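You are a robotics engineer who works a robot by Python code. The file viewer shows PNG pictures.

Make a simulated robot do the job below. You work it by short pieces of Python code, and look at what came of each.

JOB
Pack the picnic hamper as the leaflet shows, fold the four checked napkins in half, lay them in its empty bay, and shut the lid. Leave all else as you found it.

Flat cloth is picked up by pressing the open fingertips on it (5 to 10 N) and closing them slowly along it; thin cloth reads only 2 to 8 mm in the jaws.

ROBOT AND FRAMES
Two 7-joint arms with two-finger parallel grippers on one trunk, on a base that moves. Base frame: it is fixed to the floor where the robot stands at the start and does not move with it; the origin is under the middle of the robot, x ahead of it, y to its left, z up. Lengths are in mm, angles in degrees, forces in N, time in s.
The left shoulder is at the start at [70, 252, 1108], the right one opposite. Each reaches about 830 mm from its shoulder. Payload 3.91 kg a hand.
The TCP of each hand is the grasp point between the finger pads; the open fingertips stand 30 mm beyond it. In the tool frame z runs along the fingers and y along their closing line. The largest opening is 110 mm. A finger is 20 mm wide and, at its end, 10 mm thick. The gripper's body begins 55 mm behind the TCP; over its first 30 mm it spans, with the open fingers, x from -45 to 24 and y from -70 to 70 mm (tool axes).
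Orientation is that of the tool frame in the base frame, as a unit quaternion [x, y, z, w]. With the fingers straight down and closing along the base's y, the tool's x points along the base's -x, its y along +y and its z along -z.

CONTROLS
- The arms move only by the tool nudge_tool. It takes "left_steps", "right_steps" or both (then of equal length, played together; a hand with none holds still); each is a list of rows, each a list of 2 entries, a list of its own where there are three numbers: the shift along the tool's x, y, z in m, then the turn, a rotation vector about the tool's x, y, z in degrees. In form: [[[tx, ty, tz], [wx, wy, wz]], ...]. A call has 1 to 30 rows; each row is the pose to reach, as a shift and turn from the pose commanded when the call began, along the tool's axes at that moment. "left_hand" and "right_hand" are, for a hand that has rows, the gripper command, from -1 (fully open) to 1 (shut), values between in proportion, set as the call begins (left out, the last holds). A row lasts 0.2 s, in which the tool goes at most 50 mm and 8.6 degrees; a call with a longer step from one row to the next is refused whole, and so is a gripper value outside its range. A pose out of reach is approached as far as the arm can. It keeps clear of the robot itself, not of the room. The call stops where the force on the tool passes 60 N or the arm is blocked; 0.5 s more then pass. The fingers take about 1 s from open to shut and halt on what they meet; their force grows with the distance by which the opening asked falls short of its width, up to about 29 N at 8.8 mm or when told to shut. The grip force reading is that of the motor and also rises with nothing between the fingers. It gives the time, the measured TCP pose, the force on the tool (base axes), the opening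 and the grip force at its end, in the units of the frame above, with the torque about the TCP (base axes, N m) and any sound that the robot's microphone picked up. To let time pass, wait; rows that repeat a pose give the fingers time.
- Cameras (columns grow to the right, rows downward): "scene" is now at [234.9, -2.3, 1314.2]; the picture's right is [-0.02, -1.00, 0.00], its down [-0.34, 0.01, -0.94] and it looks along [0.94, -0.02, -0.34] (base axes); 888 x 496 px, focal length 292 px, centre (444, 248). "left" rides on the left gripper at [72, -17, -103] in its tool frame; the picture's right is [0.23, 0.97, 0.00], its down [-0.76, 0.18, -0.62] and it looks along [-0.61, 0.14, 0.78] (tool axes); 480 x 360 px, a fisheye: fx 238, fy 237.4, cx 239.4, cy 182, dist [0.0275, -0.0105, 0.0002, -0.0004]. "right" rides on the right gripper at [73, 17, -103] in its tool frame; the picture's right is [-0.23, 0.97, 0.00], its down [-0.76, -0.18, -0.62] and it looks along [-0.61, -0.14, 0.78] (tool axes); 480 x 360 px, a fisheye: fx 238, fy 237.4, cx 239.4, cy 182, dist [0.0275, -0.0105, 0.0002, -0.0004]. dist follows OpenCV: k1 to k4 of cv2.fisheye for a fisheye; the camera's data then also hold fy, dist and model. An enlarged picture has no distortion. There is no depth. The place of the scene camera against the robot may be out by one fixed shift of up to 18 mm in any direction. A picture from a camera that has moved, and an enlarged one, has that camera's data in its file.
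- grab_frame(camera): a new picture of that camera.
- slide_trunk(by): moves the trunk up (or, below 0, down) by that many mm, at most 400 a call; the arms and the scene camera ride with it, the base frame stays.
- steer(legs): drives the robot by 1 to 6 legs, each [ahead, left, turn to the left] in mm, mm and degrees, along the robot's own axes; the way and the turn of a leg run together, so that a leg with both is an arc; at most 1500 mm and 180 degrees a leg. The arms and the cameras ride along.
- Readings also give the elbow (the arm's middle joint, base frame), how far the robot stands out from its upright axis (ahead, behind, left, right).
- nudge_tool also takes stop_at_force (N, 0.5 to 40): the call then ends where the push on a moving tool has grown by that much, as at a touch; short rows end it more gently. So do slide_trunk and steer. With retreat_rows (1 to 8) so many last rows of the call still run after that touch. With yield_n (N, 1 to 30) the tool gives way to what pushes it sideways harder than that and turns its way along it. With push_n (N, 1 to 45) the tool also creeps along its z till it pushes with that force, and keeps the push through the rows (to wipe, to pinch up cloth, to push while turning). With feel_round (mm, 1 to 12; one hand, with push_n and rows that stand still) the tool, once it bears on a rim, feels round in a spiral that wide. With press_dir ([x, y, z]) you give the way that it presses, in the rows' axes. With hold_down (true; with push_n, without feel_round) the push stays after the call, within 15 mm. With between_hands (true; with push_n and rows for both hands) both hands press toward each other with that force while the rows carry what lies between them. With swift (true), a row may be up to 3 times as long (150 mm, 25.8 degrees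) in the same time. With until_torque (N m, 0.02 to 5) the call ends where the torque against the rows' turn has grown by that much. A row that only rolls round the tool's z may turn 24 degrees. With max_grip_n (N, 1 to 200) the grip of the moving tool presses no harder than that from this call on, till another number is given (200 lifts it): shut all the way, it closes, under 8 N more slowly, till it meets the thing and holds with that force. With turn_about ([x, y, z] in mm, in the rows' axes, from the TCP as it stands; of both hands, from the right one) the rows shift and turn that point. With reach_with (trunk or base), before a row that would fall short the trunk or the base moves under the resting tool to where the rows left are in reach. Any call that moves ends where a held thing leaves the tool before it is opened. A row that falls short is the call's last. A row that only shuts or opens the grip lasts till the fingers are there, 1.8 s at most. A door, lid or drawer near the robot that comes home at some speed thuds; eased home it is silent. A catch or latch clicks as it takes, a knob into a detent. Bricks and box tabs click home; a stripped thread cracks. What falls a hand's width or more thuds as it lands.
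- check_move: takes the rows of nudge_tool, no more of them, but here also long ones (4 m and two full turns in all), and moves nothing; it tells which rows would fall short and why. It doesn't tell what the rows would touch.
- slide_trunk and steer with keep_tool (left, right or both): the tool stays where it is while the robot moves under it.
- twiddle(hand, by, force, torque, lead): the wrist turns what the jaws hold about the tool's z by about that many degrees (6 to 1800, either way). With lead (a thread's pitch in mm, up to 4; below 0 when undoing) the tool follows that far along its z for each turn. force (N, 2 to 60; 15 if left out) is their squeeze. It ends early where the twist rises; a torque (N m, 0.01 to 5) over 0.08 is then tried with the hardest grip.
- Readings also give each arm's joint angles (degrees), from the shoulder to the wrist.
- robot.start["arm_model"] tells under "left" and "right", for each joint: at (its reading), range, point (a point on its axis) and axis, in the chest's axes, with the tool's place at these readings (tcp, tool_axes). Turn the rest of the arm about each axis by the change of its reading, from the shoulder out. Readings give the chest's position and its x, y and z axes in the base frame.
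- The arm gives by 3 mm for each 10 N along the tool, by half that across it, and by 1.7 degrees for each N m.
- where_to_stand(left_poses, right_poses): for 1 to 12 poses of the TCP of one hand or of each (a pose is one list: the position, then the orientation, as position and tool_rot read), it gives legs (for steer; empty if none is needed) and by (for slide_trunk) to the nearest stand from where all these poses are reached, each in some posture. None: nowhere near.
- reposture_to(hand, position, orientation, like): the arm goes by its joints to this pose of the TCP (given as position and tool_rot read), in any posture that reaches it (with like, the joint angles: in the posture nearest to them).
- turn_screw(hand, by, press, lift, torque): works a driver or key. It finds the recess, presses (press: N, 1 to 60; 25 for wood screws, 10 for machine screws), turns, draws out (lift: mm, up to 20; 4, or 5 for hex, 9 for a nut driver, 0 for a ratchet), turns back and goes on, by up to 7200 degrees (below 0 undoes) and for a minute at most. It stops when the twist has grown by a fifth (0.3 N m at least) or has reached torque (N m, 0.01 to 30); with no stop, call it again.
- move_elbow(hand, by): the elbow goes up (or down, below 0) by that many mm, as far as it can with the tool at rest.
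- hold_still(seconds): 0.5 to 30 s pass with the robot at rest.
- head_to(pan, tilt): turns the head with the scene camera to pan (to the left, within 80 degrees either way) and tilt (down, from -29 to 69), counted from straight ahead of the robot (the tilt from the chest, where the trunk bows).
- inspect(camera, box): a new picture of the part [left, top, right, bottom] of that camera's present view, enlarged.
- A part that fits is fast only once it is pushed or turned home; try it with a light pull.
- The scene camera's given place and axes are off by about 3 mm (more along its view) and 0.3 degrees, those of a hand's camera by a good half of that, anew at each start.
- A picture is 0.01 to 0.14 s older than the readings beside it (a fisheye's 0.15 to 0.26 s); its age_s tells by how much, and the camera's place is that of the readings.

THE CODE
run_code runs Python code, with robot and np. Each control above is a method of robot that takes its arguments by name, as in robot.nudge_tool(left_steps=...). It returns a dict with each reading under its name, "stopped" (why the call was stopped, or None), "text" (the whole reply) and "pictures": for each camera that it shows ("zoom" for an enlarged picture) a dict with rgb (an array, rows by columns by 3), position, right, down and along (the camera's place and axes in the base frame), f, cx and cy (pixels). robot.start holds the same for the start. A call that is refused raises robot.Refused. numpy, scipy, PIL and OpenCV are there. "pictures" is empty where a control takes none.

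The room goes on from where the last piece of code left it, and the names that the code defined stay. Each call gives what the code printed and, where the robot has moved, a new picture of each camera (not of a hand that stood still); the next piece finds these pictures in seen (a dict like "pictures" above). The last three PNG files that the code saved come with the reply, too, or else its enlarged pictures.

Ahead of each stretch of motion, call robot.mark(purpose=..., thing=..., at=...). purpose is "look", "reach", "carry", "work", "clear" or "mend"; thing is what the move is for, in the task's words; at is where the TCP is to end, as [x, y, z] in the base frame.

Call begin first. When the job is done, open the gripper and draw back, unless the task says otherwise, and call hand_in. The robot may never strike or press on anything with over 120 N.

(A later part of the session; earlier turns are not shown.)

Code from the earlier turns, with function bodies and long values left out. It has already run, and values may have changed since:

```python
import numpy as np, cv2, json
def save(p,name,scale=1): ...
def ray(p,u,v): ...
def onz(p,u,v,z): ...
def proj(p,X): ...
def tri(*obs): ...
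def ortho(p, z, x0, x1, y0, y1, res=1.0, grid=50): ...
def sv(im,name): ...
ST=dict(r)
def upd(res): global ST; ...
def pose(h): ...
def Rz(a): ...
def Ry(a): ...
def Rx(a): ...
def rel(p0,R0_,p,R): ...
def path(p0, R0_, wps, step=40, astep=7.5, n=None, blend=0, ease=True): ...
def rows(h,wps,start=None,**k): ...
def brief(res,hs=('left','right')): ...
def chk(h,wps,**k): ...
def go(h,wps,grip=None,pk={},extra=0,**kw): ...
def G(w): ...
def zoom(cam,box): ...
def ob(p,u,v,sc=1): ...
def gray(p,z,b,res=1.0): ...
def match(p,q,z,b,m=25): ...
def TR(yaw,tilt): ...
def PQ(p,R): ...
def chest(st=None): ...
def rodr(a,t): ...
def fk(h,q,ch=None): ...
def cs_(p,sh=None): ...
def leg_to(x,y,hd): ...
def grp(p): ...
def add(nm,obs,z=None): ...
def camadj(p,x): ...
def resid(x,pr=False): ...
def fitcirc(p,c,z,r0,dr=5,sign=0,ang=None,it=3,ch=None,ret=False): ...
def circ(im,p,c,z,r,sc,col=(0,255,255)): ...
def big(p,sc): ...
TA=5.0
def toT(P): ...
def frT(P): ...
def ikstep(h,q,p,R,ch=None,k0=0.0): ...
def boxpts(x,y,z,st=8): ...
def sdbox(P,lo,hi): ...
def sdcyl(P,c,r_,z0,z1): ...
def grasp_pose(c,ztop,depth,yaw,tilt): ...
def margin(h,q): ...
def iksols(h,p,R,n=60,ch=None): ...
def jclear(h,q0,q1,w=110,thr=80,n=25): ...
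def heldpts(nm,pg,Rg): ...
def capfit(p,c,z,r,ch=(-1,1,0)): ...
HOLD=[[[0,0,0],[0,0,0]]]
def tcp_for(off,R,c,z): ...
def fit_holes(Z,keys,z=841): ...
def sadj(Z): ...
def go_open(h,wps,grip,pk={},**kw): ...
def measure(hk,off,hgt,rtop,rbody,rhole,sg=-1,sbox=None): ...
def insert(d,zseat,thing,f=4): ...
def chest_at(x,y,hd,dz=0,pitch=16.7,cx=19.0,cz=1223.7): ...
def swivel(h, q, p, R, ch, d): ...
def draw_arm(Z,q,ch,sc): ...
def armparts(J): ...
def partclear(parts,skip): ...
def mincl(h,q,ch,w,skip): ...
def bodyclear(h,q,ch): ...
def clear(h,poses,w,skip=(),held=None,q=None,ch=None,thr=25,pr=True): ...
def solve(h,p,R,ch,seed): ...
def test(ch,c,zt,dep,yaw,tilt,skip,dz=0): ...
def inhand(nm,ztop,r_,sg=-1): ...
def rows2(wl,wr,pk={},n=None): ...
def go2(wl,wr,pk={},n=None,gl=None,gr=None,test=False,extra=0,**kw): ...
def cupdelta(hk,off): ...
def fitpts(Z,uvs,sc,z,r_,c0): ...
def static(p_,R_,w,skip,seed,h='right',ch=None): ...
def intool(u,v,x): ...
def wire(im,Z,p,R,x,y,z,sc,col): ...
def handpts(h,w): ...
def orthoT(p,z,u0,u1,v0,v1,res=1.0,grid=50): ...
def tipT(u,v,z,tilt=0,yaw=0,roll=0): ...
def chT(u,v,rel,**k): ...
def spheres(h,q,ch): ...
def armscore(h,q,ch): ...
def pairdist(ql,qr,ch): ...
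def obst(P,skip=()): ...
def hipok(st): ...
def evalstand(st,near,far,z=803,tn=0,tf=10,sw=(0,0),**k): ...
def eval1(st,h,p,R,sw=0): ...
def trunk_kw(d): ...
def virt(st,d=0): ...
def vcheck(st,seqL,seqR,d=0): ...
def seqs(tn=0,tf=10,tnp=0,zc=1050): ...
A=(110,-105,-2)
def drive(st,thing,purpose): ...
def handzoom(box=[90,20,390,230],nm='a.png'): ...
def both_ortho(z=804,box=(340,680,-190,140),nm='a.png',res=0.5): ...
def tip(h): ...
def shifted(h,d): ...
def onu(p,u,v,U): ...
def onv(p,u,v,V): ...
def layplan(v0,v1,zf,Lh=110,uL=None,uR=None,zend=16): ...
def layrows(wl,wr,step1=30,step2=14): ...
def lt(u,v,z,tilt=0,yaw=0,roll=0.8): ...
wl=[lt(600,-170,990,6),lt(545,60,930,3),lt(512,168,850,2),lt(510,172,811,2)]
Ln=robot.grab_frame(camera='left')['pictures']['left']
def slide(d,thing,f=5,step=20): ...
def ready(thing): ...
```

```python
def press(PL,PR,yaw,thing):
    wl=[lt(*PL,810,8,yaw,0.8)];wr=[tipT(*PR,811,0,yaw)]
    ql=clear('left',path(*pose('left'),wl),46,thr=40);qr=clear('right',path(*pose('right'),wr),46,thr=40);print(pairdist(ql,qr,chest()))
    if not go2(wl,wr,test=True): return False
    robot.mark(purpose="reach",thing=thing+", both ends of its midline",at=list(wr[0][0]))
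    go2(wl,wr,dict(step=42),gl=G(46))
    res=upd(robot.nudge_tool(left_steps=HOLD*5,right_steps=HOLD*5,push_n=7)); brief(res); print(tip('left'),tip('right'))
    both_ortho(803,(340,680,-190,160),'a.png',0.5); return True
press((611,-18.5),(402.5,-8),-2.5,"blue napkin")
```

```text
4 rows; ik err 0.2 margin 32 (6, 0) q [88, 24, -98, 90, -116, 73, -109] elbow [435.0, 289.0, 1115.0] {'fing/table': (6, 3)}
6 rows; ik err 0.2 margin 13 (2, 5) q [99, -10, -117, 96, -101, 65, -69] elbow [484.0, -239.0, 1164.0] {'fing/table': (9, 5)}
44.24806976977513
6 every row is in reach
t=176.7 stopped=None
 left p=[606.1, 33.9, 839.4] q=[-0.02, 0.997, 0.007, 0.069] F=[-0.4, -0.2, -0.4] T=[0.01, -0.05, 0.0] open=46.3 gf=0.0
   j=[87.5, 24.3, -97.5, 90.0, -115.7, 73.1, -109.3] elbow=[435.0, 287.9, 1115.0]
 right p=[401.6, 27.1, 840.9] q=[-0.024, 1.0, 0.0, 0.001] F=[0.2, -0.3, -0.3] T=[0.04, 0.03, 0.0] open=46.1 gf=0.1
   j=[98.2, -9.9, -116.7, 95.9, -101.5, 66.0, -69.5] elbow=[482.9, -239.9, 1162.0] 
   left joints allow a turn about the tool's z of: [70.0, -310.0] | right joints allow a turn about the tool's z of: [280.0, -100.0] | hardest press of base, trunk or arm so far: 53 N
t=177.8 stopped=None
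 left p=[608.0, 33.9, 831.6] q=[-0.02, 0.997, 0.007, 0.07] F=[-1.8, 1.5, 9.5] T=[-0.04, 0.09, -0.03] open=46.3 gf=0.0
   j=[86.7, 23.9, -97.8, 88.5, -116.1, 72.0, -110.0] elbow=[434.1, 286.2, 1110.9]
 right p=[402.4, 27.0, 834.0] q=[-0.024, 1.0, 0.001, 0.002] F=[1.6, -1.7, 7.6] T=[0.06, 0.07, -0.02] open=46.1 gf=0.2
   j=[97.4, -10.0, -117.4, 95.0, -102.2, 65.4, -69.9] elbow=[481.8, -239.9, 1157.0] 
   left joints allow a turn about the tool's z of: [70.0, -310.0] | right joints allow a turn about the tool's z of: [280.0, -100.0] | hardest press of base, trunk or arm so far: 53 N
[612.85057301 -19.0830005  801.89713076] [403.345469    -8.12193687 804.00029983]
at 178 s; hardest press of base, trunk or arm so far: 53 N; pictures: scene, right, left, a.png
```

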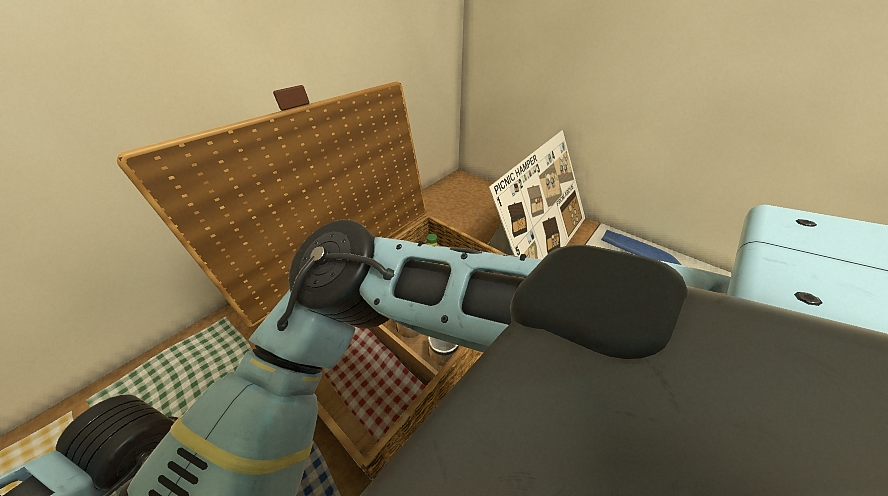

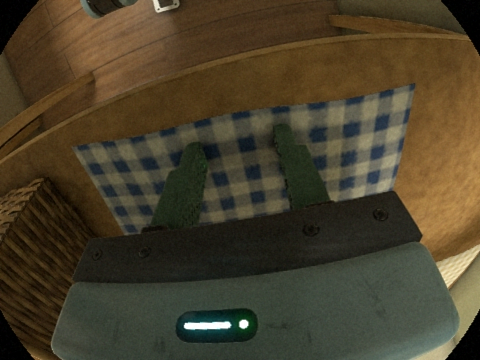

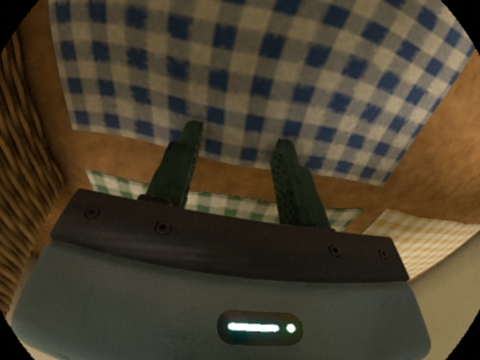

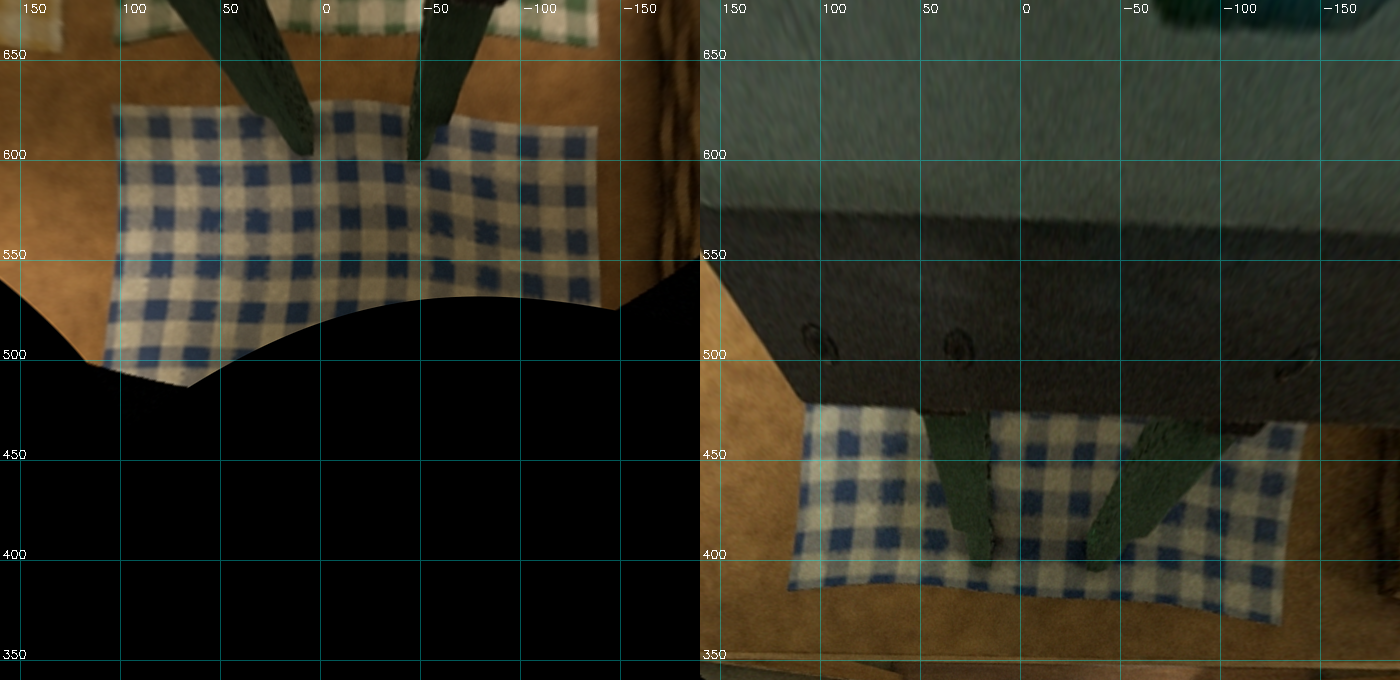

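```python
def pinch(thing):
    robot.mark(purpose="work",thing=thing+", pinch",at=list(ST['right_position']))
    res=upd(robot.nudge_tool(left_steps=HOLD*4,right_steps=HOLD*4,push_n=7,left_hand=1,right_hand=1,max_grip_n=7.5)); brief(res)
    both_ortho(804,(340,680,-190,160),'a.png',0.5)
pinch("blue napkin")
```

```text
t=181.8 stopped=None
 left p=[608.2, 33.5, 831.6] q=[-0.02, 0.997, 0.01, 0.07] F=[0.7, -0.1, 5.7] T=[0.06, -0.01, 0.0] open=2.3 gf=9.1
   j=[86.9, 23.7, -97.9, 88.6, -116.2, 72.3, -109.8] elbow=[435.1, 284.8, 1111.2]
 right p=[401.5, 27.0, 834.2] q=[-0.021, 1.0, 0.003, 0.001] F=[0.8, -1.6, 8.4] T=[-0.01, 0.06, 0.0] open=2.2 gf=10.7
   j=[97.4, -9.9, -117.3, 95.2, -102.3, 65.4, -69.4] elbow=[483.1, -240.0, 1157.1] 
   left joints allow a turn about the tool's z of: [70.0, -310.0] | right joints allow a turn about the tool's z of: [280.0, -100.0] | hardest press of base, trunk or arm so far: 53 N
at 182 s; hardest press of base, trunk or arm so far: 53 N; pictures: scene, right, left, a.png
```

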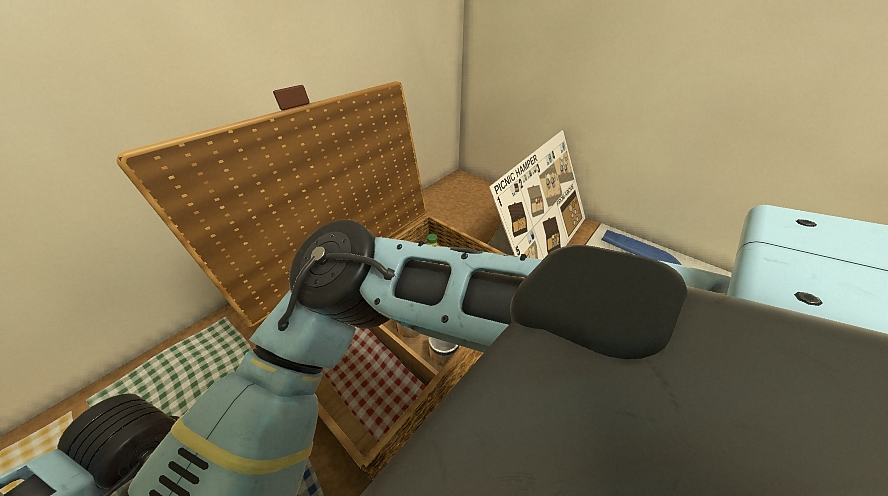

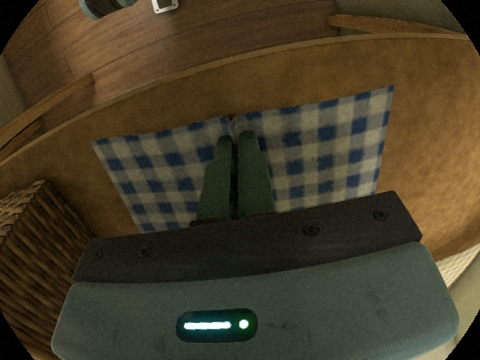

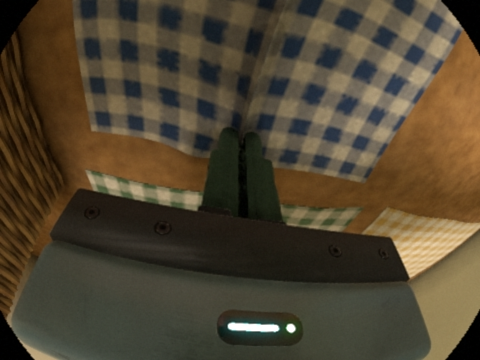

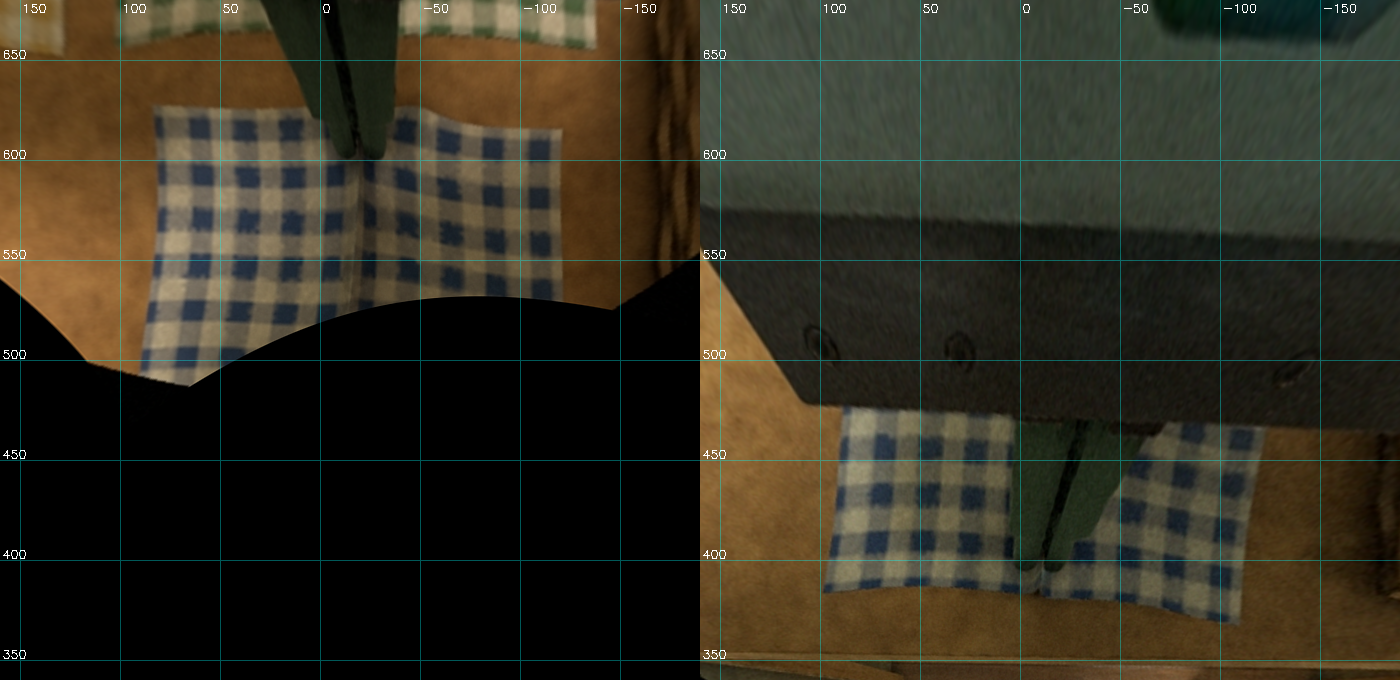

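```python
print(tip('left'),tip('right'))
```

```text
[613.02679664 -19.31971973 801.9001774 ] [402.39714788  -7.9201827  804.20059973]
at 182 s; hardest press of base, trunk or arm so far: 53 N; pictures: none, as the robot has not moved
```

```python
sc=robot.grab_frame(camera='scene')['pictures']['scene']
sv(sc['rgb'],'s.png')
both_ortho(804,(340,680,-190,160),'a.png',0.5)
print(pose('left')[1].as_quat(),pose('right')[1].as_quat())
for h in('left','right'):
    R=pose(h)[1]; print(h,[toT(R.apply(e)).round(3) for e in np.eye(3)])
tl,tr=tip('left'),tip('right'); print(np.linalg.norm(tl-tr))
Ry_=lambda h,a: Rz(a)*pose(h)[1]
def tw(h,t,a): 
    R=Ry_(h,a); return frT(t)-R.apply([0,0,30]),R
wl=[shifted('left',[0,0,120]),tw('left',[640,-33,1058],2.5)]; wr=[shifted('right',[0,0,120]),tw('right',[429.5,-33,1058],2.5)]
ql=clear('left',path(*pose('left'),wl,blend=30),3,thr=30); qr=clear('right',path(*pose('right'),wr,blend=30),3,thr=30); print(pairdist(ql,qr,chest()))
go2(wl,wr,dict(step=30,blend=30),test=True)
```

```text
[-0.02000591  0.99729474  0.01000296  0.07002069] [-0.02099527  0.99977458  0.00299932  0.00099977]
left [array([-0.989,  0.048, -0.14 ]), array([0.046, 0.999, 0.017]), array([ 0.141,  0.011, -0.99 ])]
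right [array([-0.999,  0.045, -0.002]), array([0.045, 0.999, 0.006]), array([ 0.002,  0.006, -1.   ])]
210.95044517780406
8 rows; ik err 0.2 margin 20 (6, 7) q [109, 23, -85, 91, -95, 95, -111] elbow [455.0, 281.0, 1239.0] {'fing/table': (21, 0)}
8 rows; ik err 0.2 margin 14 (2, 0) q [120, 1, -92, 106, -77, 84, -78] elbow [491.0, -299.0, 1300.0] {'fing/table': (24, 0)}
45.84303129859897
10 every row is in reach
at 182 s; hardest press of base, trunk or arm so far: 53 N; pictures: scene, s.png, a.png
```

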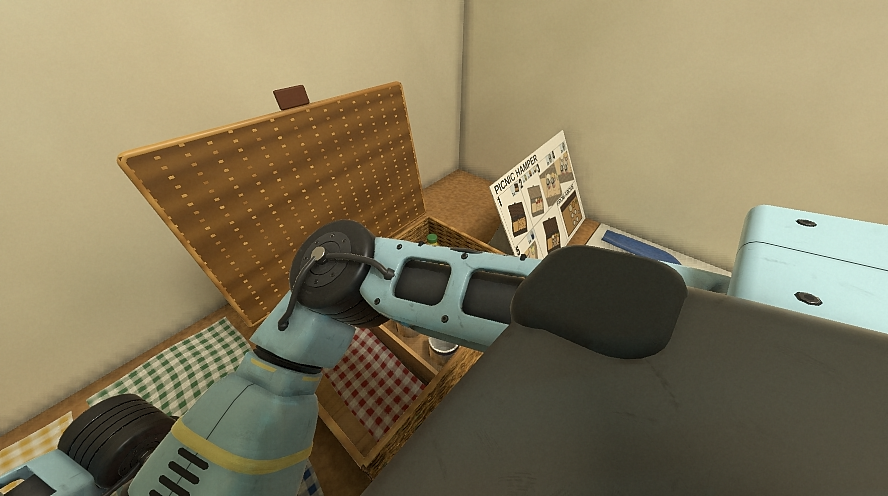

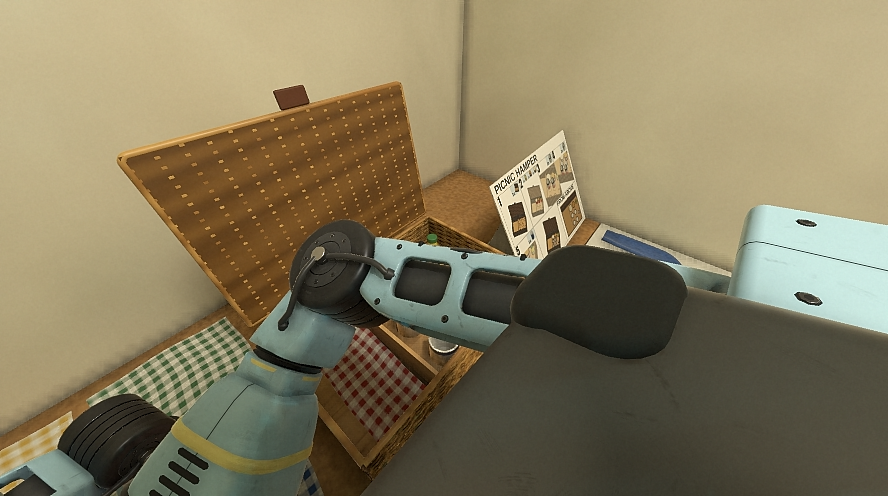

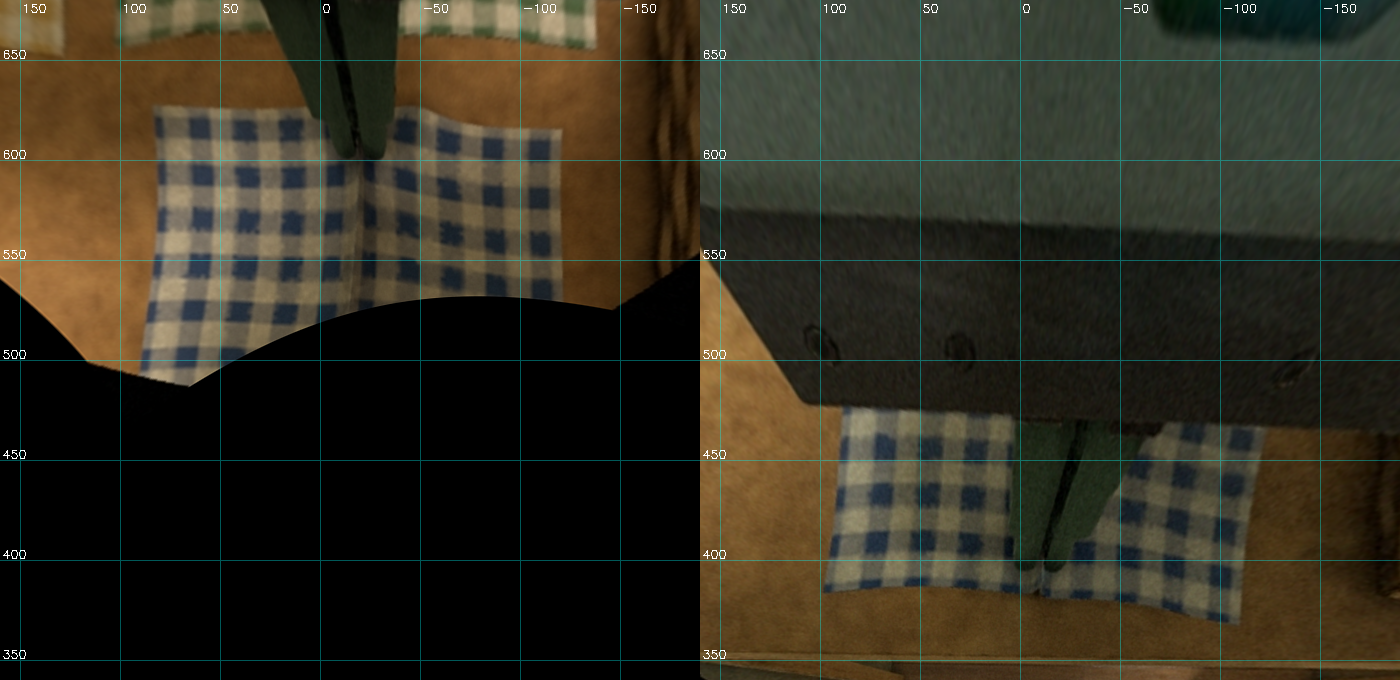

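```python
robot.mark(purpose="work",thing="blue checked napkin, fold in half",at=[float(x) for x in wr[-1][0]])
res=go2(wl,wr,dict(step=30,blend=30),gl=1,gr=1,max_grip_n=20)
print(tip('left'),tip('right'))
```

```text
t=184.3 stopped=None
 left p=[635.5, 23.5, 1084.2] q=[-0.043, 0.997, 0.01, 0.07] F=[0.2, -0.6, 0.2] T=[0.06, 0.04, 0.0] open=2.2 gf=16.6
   j=[108.5, 23.2, -84.2, 91.4, -95.7, 94.6, -110.4] elbow=[455.0, 283.1, 1236.0]
 right p=[431.5, 5.2, 1085.9] q=[-0.041, 0.999, -0.002, 0.0] F=[0.1, 0.1, -0.6] T=[0.0, 0.01, -0.02] open=2.2 gf=17.2
   j=[120.2, 0.5, -92.3, 105.1, -77.1, 84.6, -77.9] elbow=[492.1, -296.0, 1299.0] 
   left joints allow a turn about the tool's z of: [60.0, -280.0] | right joints allow a turn about the tool's z of: [270.0, -90.0] | hardest press of base, trunk or arm so far: 53 N
[ 639.33991914  -31.56412418 1054.49974282] [ 430.30567339  -32.54738084 1055.90024008]
at 184 s; hardest press of base, trunk or arm so far: 53 N; pictures: scene, right, left
```

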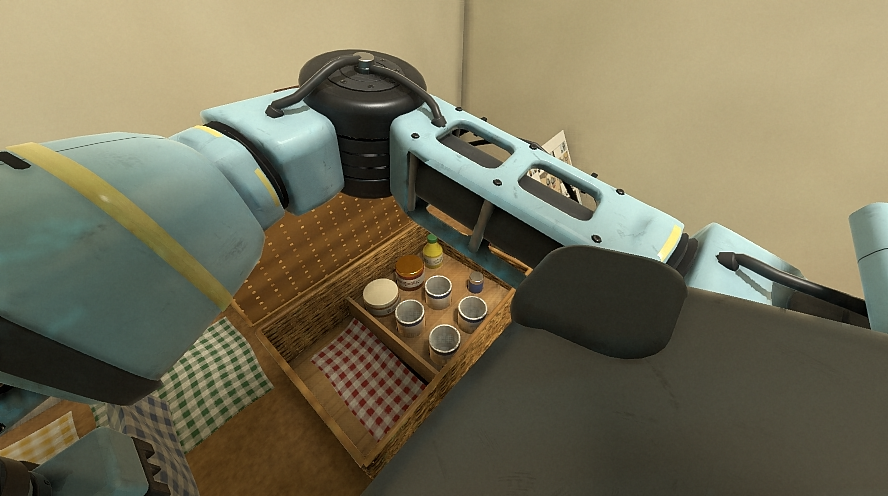

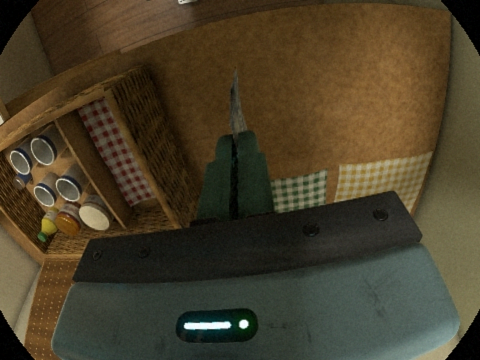

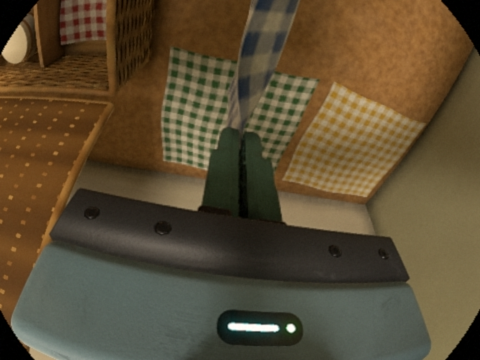

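```python
res=drive((110,-280,-2),"blue checked napkin","carry"); print(tip('left'),tip('right'))
wl,wr=layplan(-206,-308,812,uL=641,uR=430)
a,b=layrows(wl,wr); c=robot.check_move(left_steps=a,right_steps=b); print(len(a),c['text'])
ql=clear('left',path(*pose('left'),wl),3,thr=30); qr=clear('right',path(*pose('right'),wr),3,thr=30); print(pairdist(ql,qr,chest()))
```

```text
t=186.8 stopped=None
 left p=[648.2, -157.1, 1084.0] q=[-0.042, 0.997, 0.009, 0.07] F=[0.0, -0.2, 0.2] T=[0.03, 0.02, -0.01] open=2.2 gf=16.3
   j=[108.5, 23.3, -84.2, 91.4, -95.7, 94.6, -110.5] elbow=[467.0, 103.0, 1236.0]
 right p=[443.8, -175.1, 1085.5] q=[-0.04, 0.999, -0.002, 0.0] F=[0.3, 0.0, -0.4] T=[0.02, 0.03, -0.02] open=2.2 gf=17.6
   j=[120.1, 0.4, -92.3, 105.1, -77.1, 84.5, -77.9] elbow=[503.2, -477.0, 1299.0] 
   hardest press of base, trunk or arm so far: 53 N
stand [ 110.2 -281.2    0. ] -2.1 [550.0, 280.0, 420.0, 310.0]
[ 636.24923245 -212.64772175 1054.29863483] [ 426.84456772 -213.23329979 1055.50024009]
16 every row is in reach
8 rows; ik err 0.2 margin 22 (6, 0) q [89, 5, -95, 68, -112, 75, -110] elbow [474.0, -3.0, 1118.0] {'body/hB': (2, 6), 'fing/hL': (11, 2), 'body/lid': (11, 6), 'wrist/hB': (12, 7), 'fing/floor': (18, 7), 'wrist/lid': (18, 7), 'fing/div': (21, 7), 'fing/table': (25, 7), 'fing/hB': (26, 3), 'body/cream': (27, 7), 'fing/plate': (29, 7)}
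8 rows; ik err 0.1 margin 21 (2, 2) q [102, 11, -118, 112, -105, 66, -77] elbow [513.0, -540.0, 1182.0] {'wrist/hF': (-1, 7), 'cam/hF': (5, 7), 'fing/hL': (13, 2), 'body/hF': (15, 7), 'fing/floor': (19, 7), 'fing/div': (22, 7), 'body/cupB': (24, 7), 'fing/table': (26, 7), 'fing/hF': (29, 7)}
46.06268861022335
at 187 s; hardest press of base, trunk or arm so far: 53 N; pictures: scene, right, left
```

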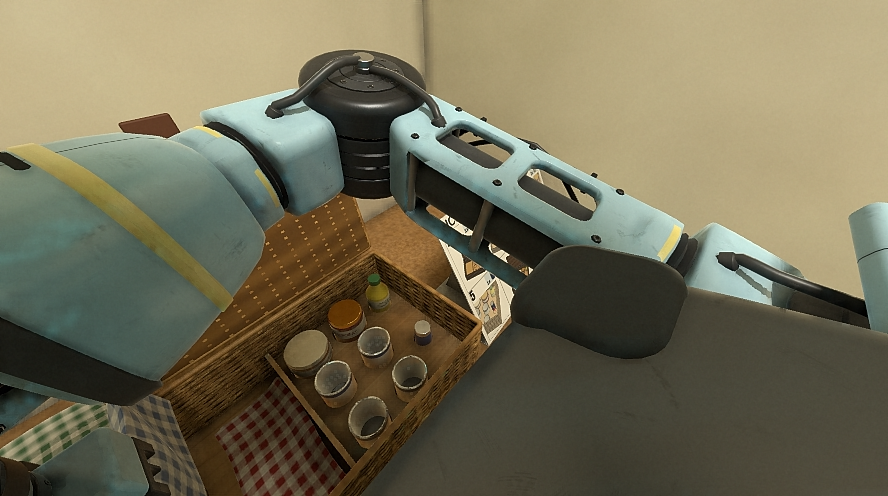

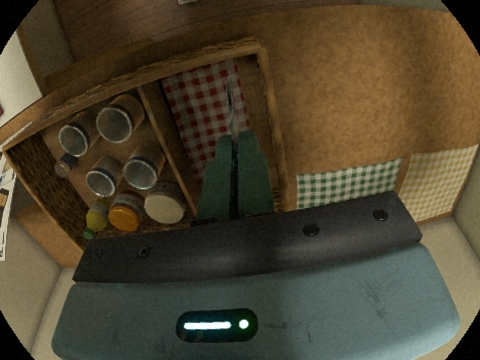

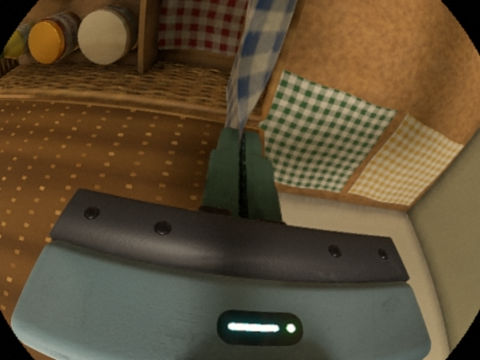

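```python
wl,wr=layplan(-208,-309,812,uL=640,uR=430)
a,b=layrows(wl,wr)
robot.mark(purpose="carry",thing="blue checked napkin, into the empty bay",at=[float(x) for x in wr[-1][0]])
res=upd(robot.nudge_tool(left_steps=a,right_steps=b)); brief(res); print(tip('left'),tip('right'))
both_ortho(814,(360,720,-400,-140),'a.png',0.45)
```

```text
t=190.7 stopped=None
 left p=[660.8, -253.8, 858.1] q=[-0.041, 0.997, 0.009, 0.072] F=[0.0, -0.6, 0.0] T=[0.07, 0.04, -0.01] open=2.2 gf=17.0
   j=[88.8, 4.6, -95.3, 68.5, -112.2, 75.4, -110.0] elbow=[473.0, -5.1, 1119.1]
 right p=[455.2, -271.0, 857.4] q=[-0.038, 0.999, -0.003, 0.002] F=[0.3, -0.4, -0.1] T=[0.06, 0.02, -0.01] open=2.2 gf=17.3
   j=[101.4, 11.2, -117.2, 111.6, -105.9, 66.3, -76.3] elbow=[512.2, -543.0, 1180.0] 
   left joints allow a turn about the tool's z of: [60.0, -300.0] | right joints allow a turn about the tool's z of: [280.0, -100.0] | hardest press of base, trunk or arm so far: 53 N
[ 640.49215147 -310.08772926  828.4155986 ] [ 429.95964334 -309.82779541  827.40078042]
at 191 s; hardest press of base, trunk or arm so far: 53 N; pictures: scene, right, left, a.png
```

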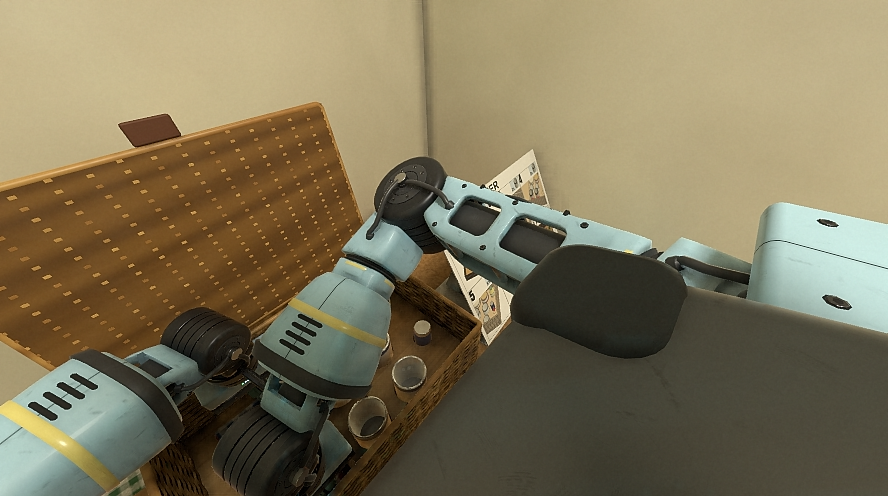

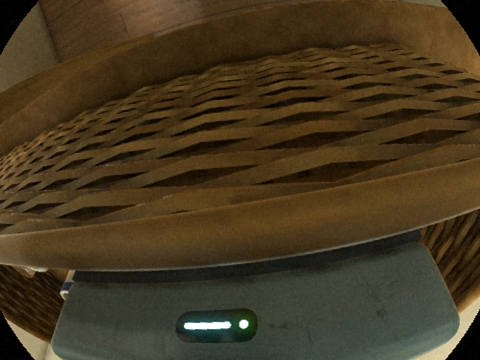

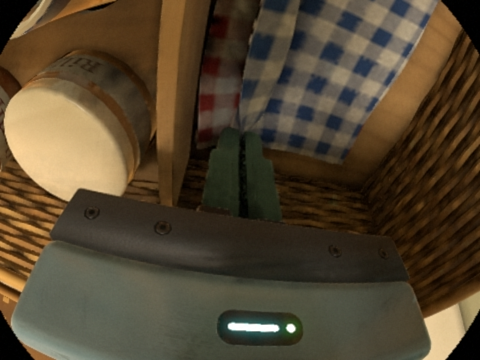

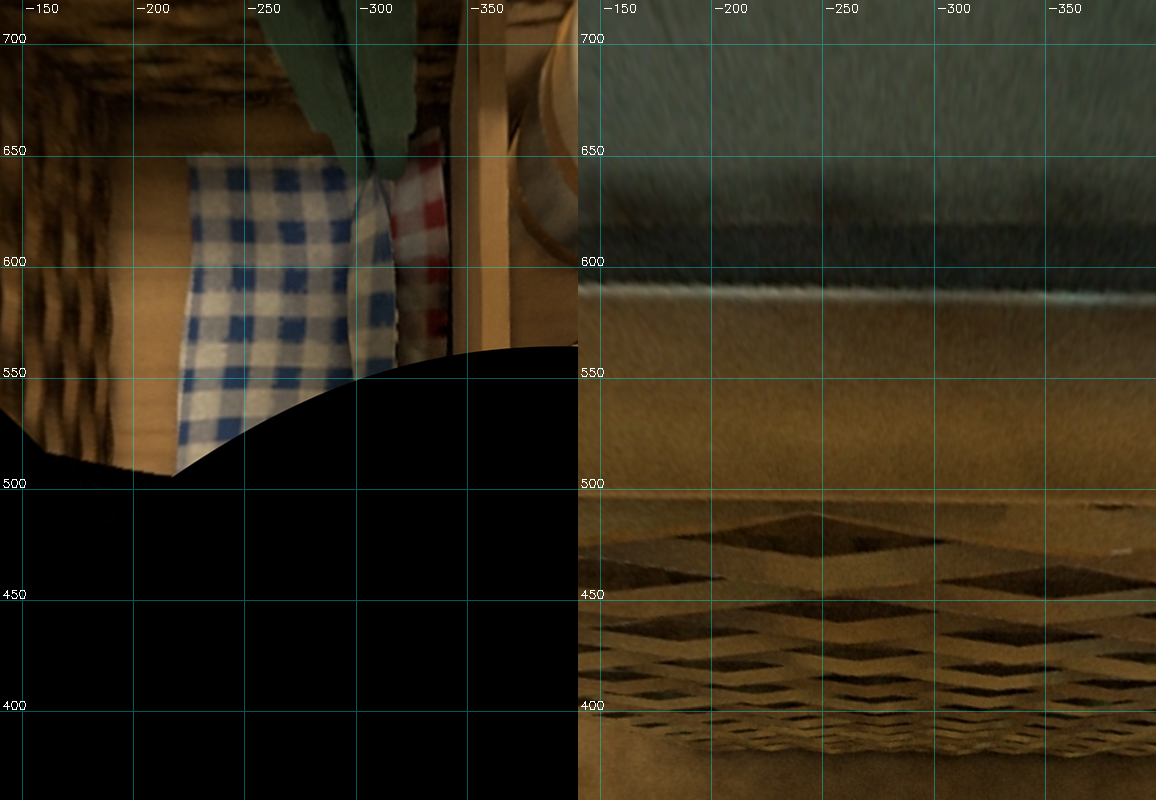

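```python
def release(thing,zf):
    wl=[shifted('left',[0,0,50]),shifted('left',[-6,22,150])]; wr=[shifted('right',[0,0,50]),shifted('right',[2,22,150])]
    a,b=rows2(wl,wr,dict(step=28,blend=15))
    robot.mark(purpose="clear",thing=thing,at=[float(x) for x in wr[-1][0]])
    res=upd(robot.nudge_tool(left_steps=HOLD*3+a,right_steps=HOLD*3+b,left_hand=G(18),right_hand=G(18))); brief(res); print(tip('left'),tip('right'))
    both_ortho(zf,(360,720,-400,-140),'a.png',0.45)
release("blue checked napkin",815)
```

```text
t=193.4 stopped=None
 left p=[653.0, -232.1, 1008.0] q=[-0.042, 0.997, 0.011, 0.071] F=[0.1, -0.4, -0.1] T=[0.05, 0.0, 0.0] open=18.2 gf=0.1
   j=[101.8, 11.7, -87.8, 83.0, -102.7, 89.1, -106.9] elbow=[485.0, 37.1, 1194.8]
 right p=[455.8, -249.2, 1008.3] q=[-0.039, 0.999, -0.001, 0.002] F=[0.1, -0.4, -0.4] T=[0.05, 0.01, -0.02] open=18.2 gf=0.1
   j=[116.5, 11.7, -103.1, 117.0, -86.2, 75.9, -77.9] elbow=[511.1, -543.1, 1270.9] 
   left joints allow a turn about the tool's z of: [60.0, -290.0] | right joints allow a turn about the tool's z of: [250.0, -90.0] | hardest press of base, trunk or arm so far: 53 N
[ 634.55868293 -287.66392321  978.30943068] [ 432.46332633 -288.04303929  978.30030014]
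at 193 s; hardest press of base, trunk or arm so far: 53 N; pictures: scene, right, left, a.png
```

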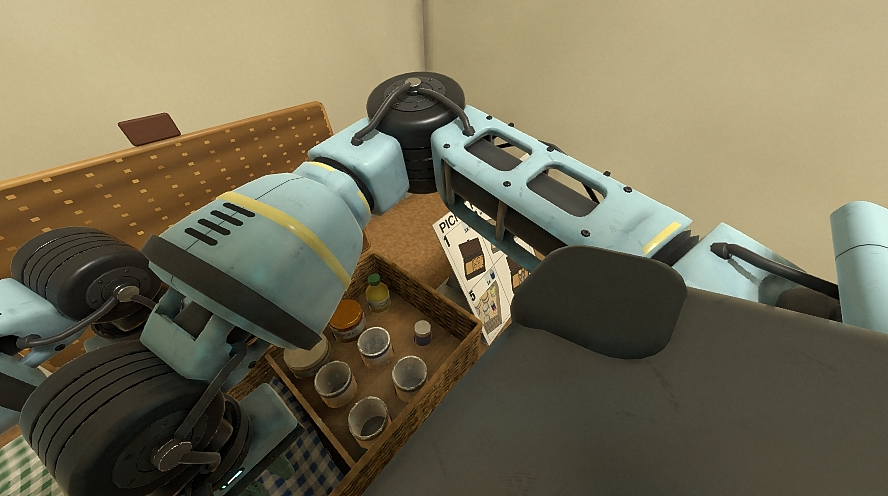

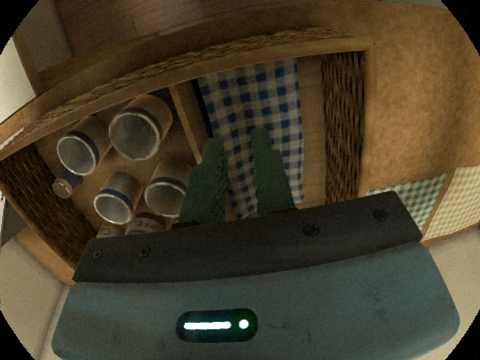

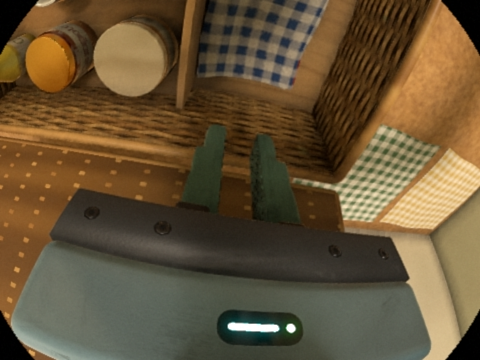

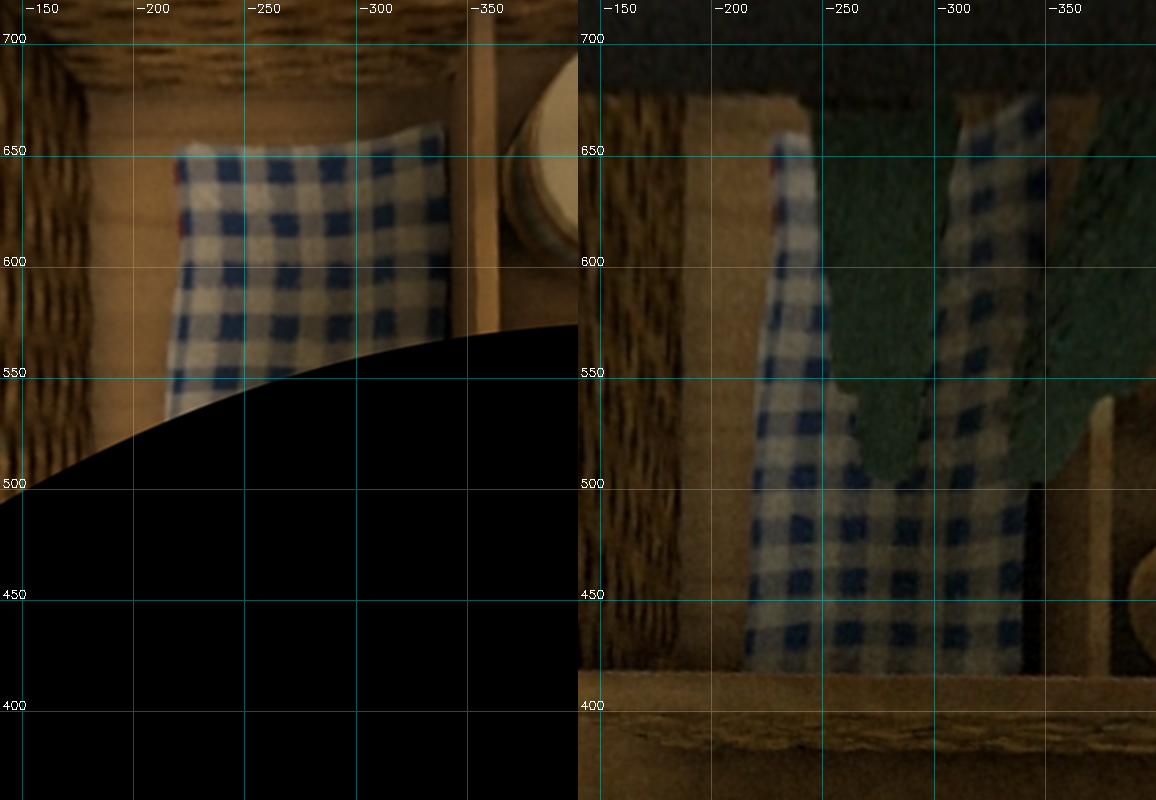

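```python
both_ortho(803,(560,960,-200,400),'a.png',0.9)
for nm,(u,v) in dict(g=(712,-22),g2=(730,-10)).items():
  for tilt in (2,6,10):
    w=[lt(615,-170,990,6),lt(u-30,v-20,900,tilt),lt(u,v,811,tilt)]
    print(nm,tilt); q=clear('left',path(*pose('left'),w,blend=25),60,thr=30)
    q=clear('left',path(*w[-1],[lt(u-283,v,805,tilt)]),60,q=q,thr=20)
```

```text
g 2
11 rows; ik err 0.2 margin 24 (6, 2) q [87, 32, -90, 61, -101, 72, -147] elbow [430.0, 146.0, 1123.0] {'fing/table': (8, 10), 'fing/hL': (15, 4), 'body/lid': (21, 5)}
9 rows; ik err 0.1 margin 15 (4, 8) q [78, 63, -99, 129, -125, 73, -105] elbow [295.0, 272.0, 1131.0] {'fing/table': (2, 7)}
g 6
11 rows; ik err 0.2 margin 24 (6, 2) q [87, 35, -91, 67, -105, 69, -143] elbow [422.0, 160.0, 1124.0] {'fing/table': (8, 10), 'fing/hL': (15, 4), 'body/lid': (23, 5)}
9 rows; ik err 0.1 margin 13 (4, 8) q [77, 64, -100, 131, -131, 72, -102] elbow [289.0, 275.0, 1131.0] {'fing/table': (2, 8)}
g 10
11 rows; ik err 0.2 margin 24 (6, 2) q [87, 37, -91, 72, -109, 66, -139] elbow [414.0, 171.0, 1124.0] {'fing/table': (7, 10), 'fing/hL': (15, 4), 'body/lid': (25, 5)}
9 rows; ik err 0.2 margin 11 (4, 8) q [76, 65, -100, 133, -138, 72, -99] elbow [283.0, 277.0, 1129.0] {'fing/table': (1, 8)}
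g2 2
11 rows; ik err 0.2 margin 20 (7, 10) q [88, 29, -89, 53, -100, 72, -152] elbow [438.0, 133.0, 1122.0] {'fing/table': (8, 10), 'fing/hL': (18, 4), 'body/lid': (22, 4), 'fing/hB': (29, 4)}
9 rows; ik err 0.1 margin 18 (4, 8) q [79, 64, -98, 126, -123, 72, -109] elbow [294.0, 274.0, 1135.0] {'fing/table': (2, 7)}
g2 6
11 rows; ik err 0.2 margin 24 (7, 10) q [87, 32, -90, 60, -103, 68, -148] elbow [429.0, 149.0, 1123.0] {'fing/table': (8, 10), 'fing/hL': (18, 4), 'body/lid': (25, 4), 'fing/hB': (29, 4)}
9 rows; ik err 0.1 margin 16 (4, 8) q [78, 65, -99, 128, -129, 71, -106] elbow [287.0, 277.0, 1135.0] {'fing/table': (2, 8)}
g2 10
11 rows; ik err 0.2 margin 24 (6, 2) q [87, 35, -91, 65, -107, 65, -144] elbow [420.0, 162.0, 1123.0] {'fing/table': (7, 10), 'fing/hL': (18, 4), 'body/lid': (26, 5), 'fing/hB': (29, 4)}
9 rows; ik err 0.1 margin 14 (4, 8) q [77, 66, -99, 130, -135, 70, -103] elbow [281.0, 280.0, 1135.0] {'fing/table': (1, 8)}
at 193 s; hardest press of base, trunk or arm so far: 53 N; pictures: a.png
```

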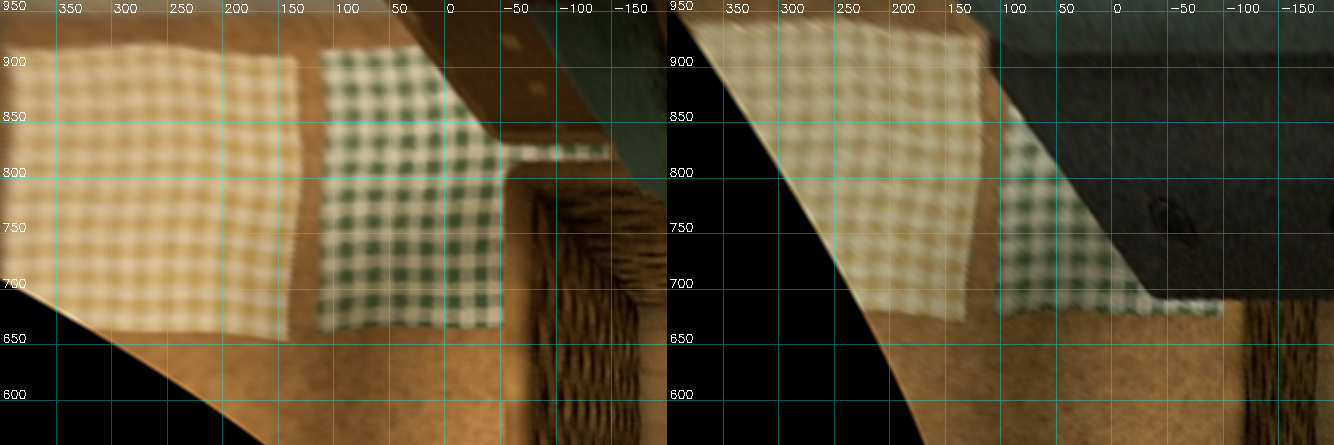

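```python
w=[lt(625,-160,992,6),lt(700,-45,920,3),lt(715,-20,850,2),lt(715,-20,811,2)]
q=clear('left',path(*pose('left'),w,blend=25,step=42),60,thr=30)
c=chk('left',w,blend=25,step=42)
if 'every row' in c['text']:
    robot.mark(purpose="reach",thing="green checked napkin",at=[float(x) for x in w[-1][0]])
    go('left',w,grip=G(60),pk=dict(blend=25,step=42)); print(tip('left'))
    both_ortho(803,(560,960,-200,400),'a.png',0.9)
```

```text
11 rows; ik err 0.2 margin 24 (7, 10) q [87, 31, -90, 60, -101, 72, -148] elbow [432.0, 144.0, 1123.0] {'fing/table': (8, 10), 'body/lid': (18, 4), 'fing/hL': (25, 4)}
11 rows: every row is in reach
t=196.0 stopped=None
 left p=[712.5, 41.9, 839.7] q=[-0.043, 0.999, 0.006, 0.016] F=[-0.1, -0.1, 0.2] T=[0.02, -0.01, 0.0] open=59.9 gf=0.0
   j=[86.9, 31.4, -89.0, 59.7, -101.6, 72.5, -148.0] elbow=[431.0, 144.0, 1120.1] 
   left joints allow a turn about the tool's z of: [20.0, -320.0] | hardest press of base, trunk or arm so far: 53 N
[714.41532154 -20.04079618 809.71751751]
at 196 s; hardest press of base, trunk or arm so far: 53 N; pictures: scene, left, a.png
```

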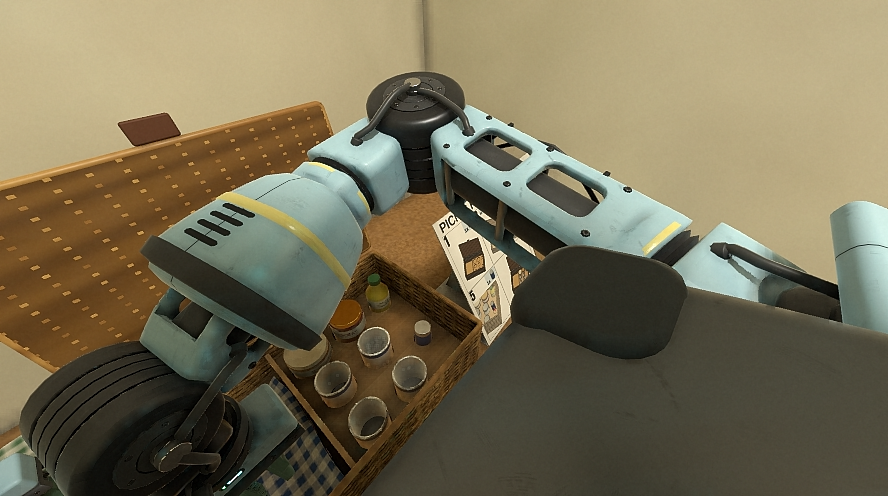

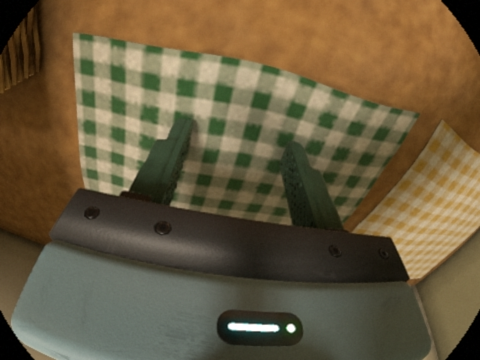

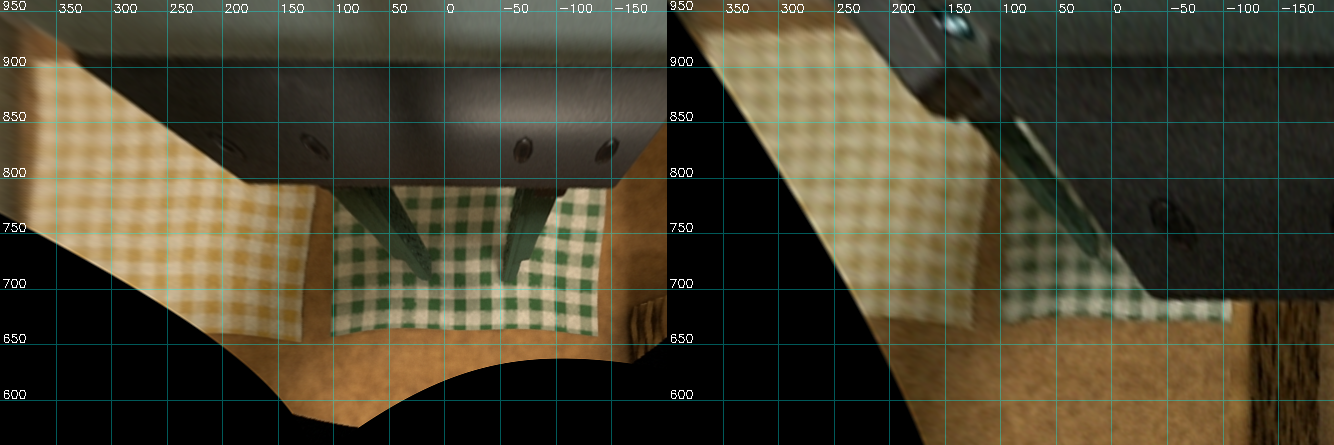

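```python
res=slide((-277,0),"green checked napkin")
both_ortho(803,(340,700,-190,160),'a.png',0.5)
```

```text
t=200.2 stopped=None
 left p=[437.8, 16.5, 831.1] q=[-0.043, 0.999, 0.007, 0.021] F=[1.9, 0.4, 6.5] T=[0.01, 0.04, -0.01] open=59.9 gf=0.1
   j=[75.2, 62.5, -95.4, 127.0, -125.1, 73.3, -107.2] elbow=[295.1, 271.1, 1123.9] 
   left joints allow a turn about the tool's z of: [70.0, -330.0] | hardest press of base, trunk or arm so far: 53 N
[438.84892421 -21.3558705  801.12939001]
at 200 s; hardest press of base, trunk or arm so far: 53 N; pictures: scene, left, a.png
```

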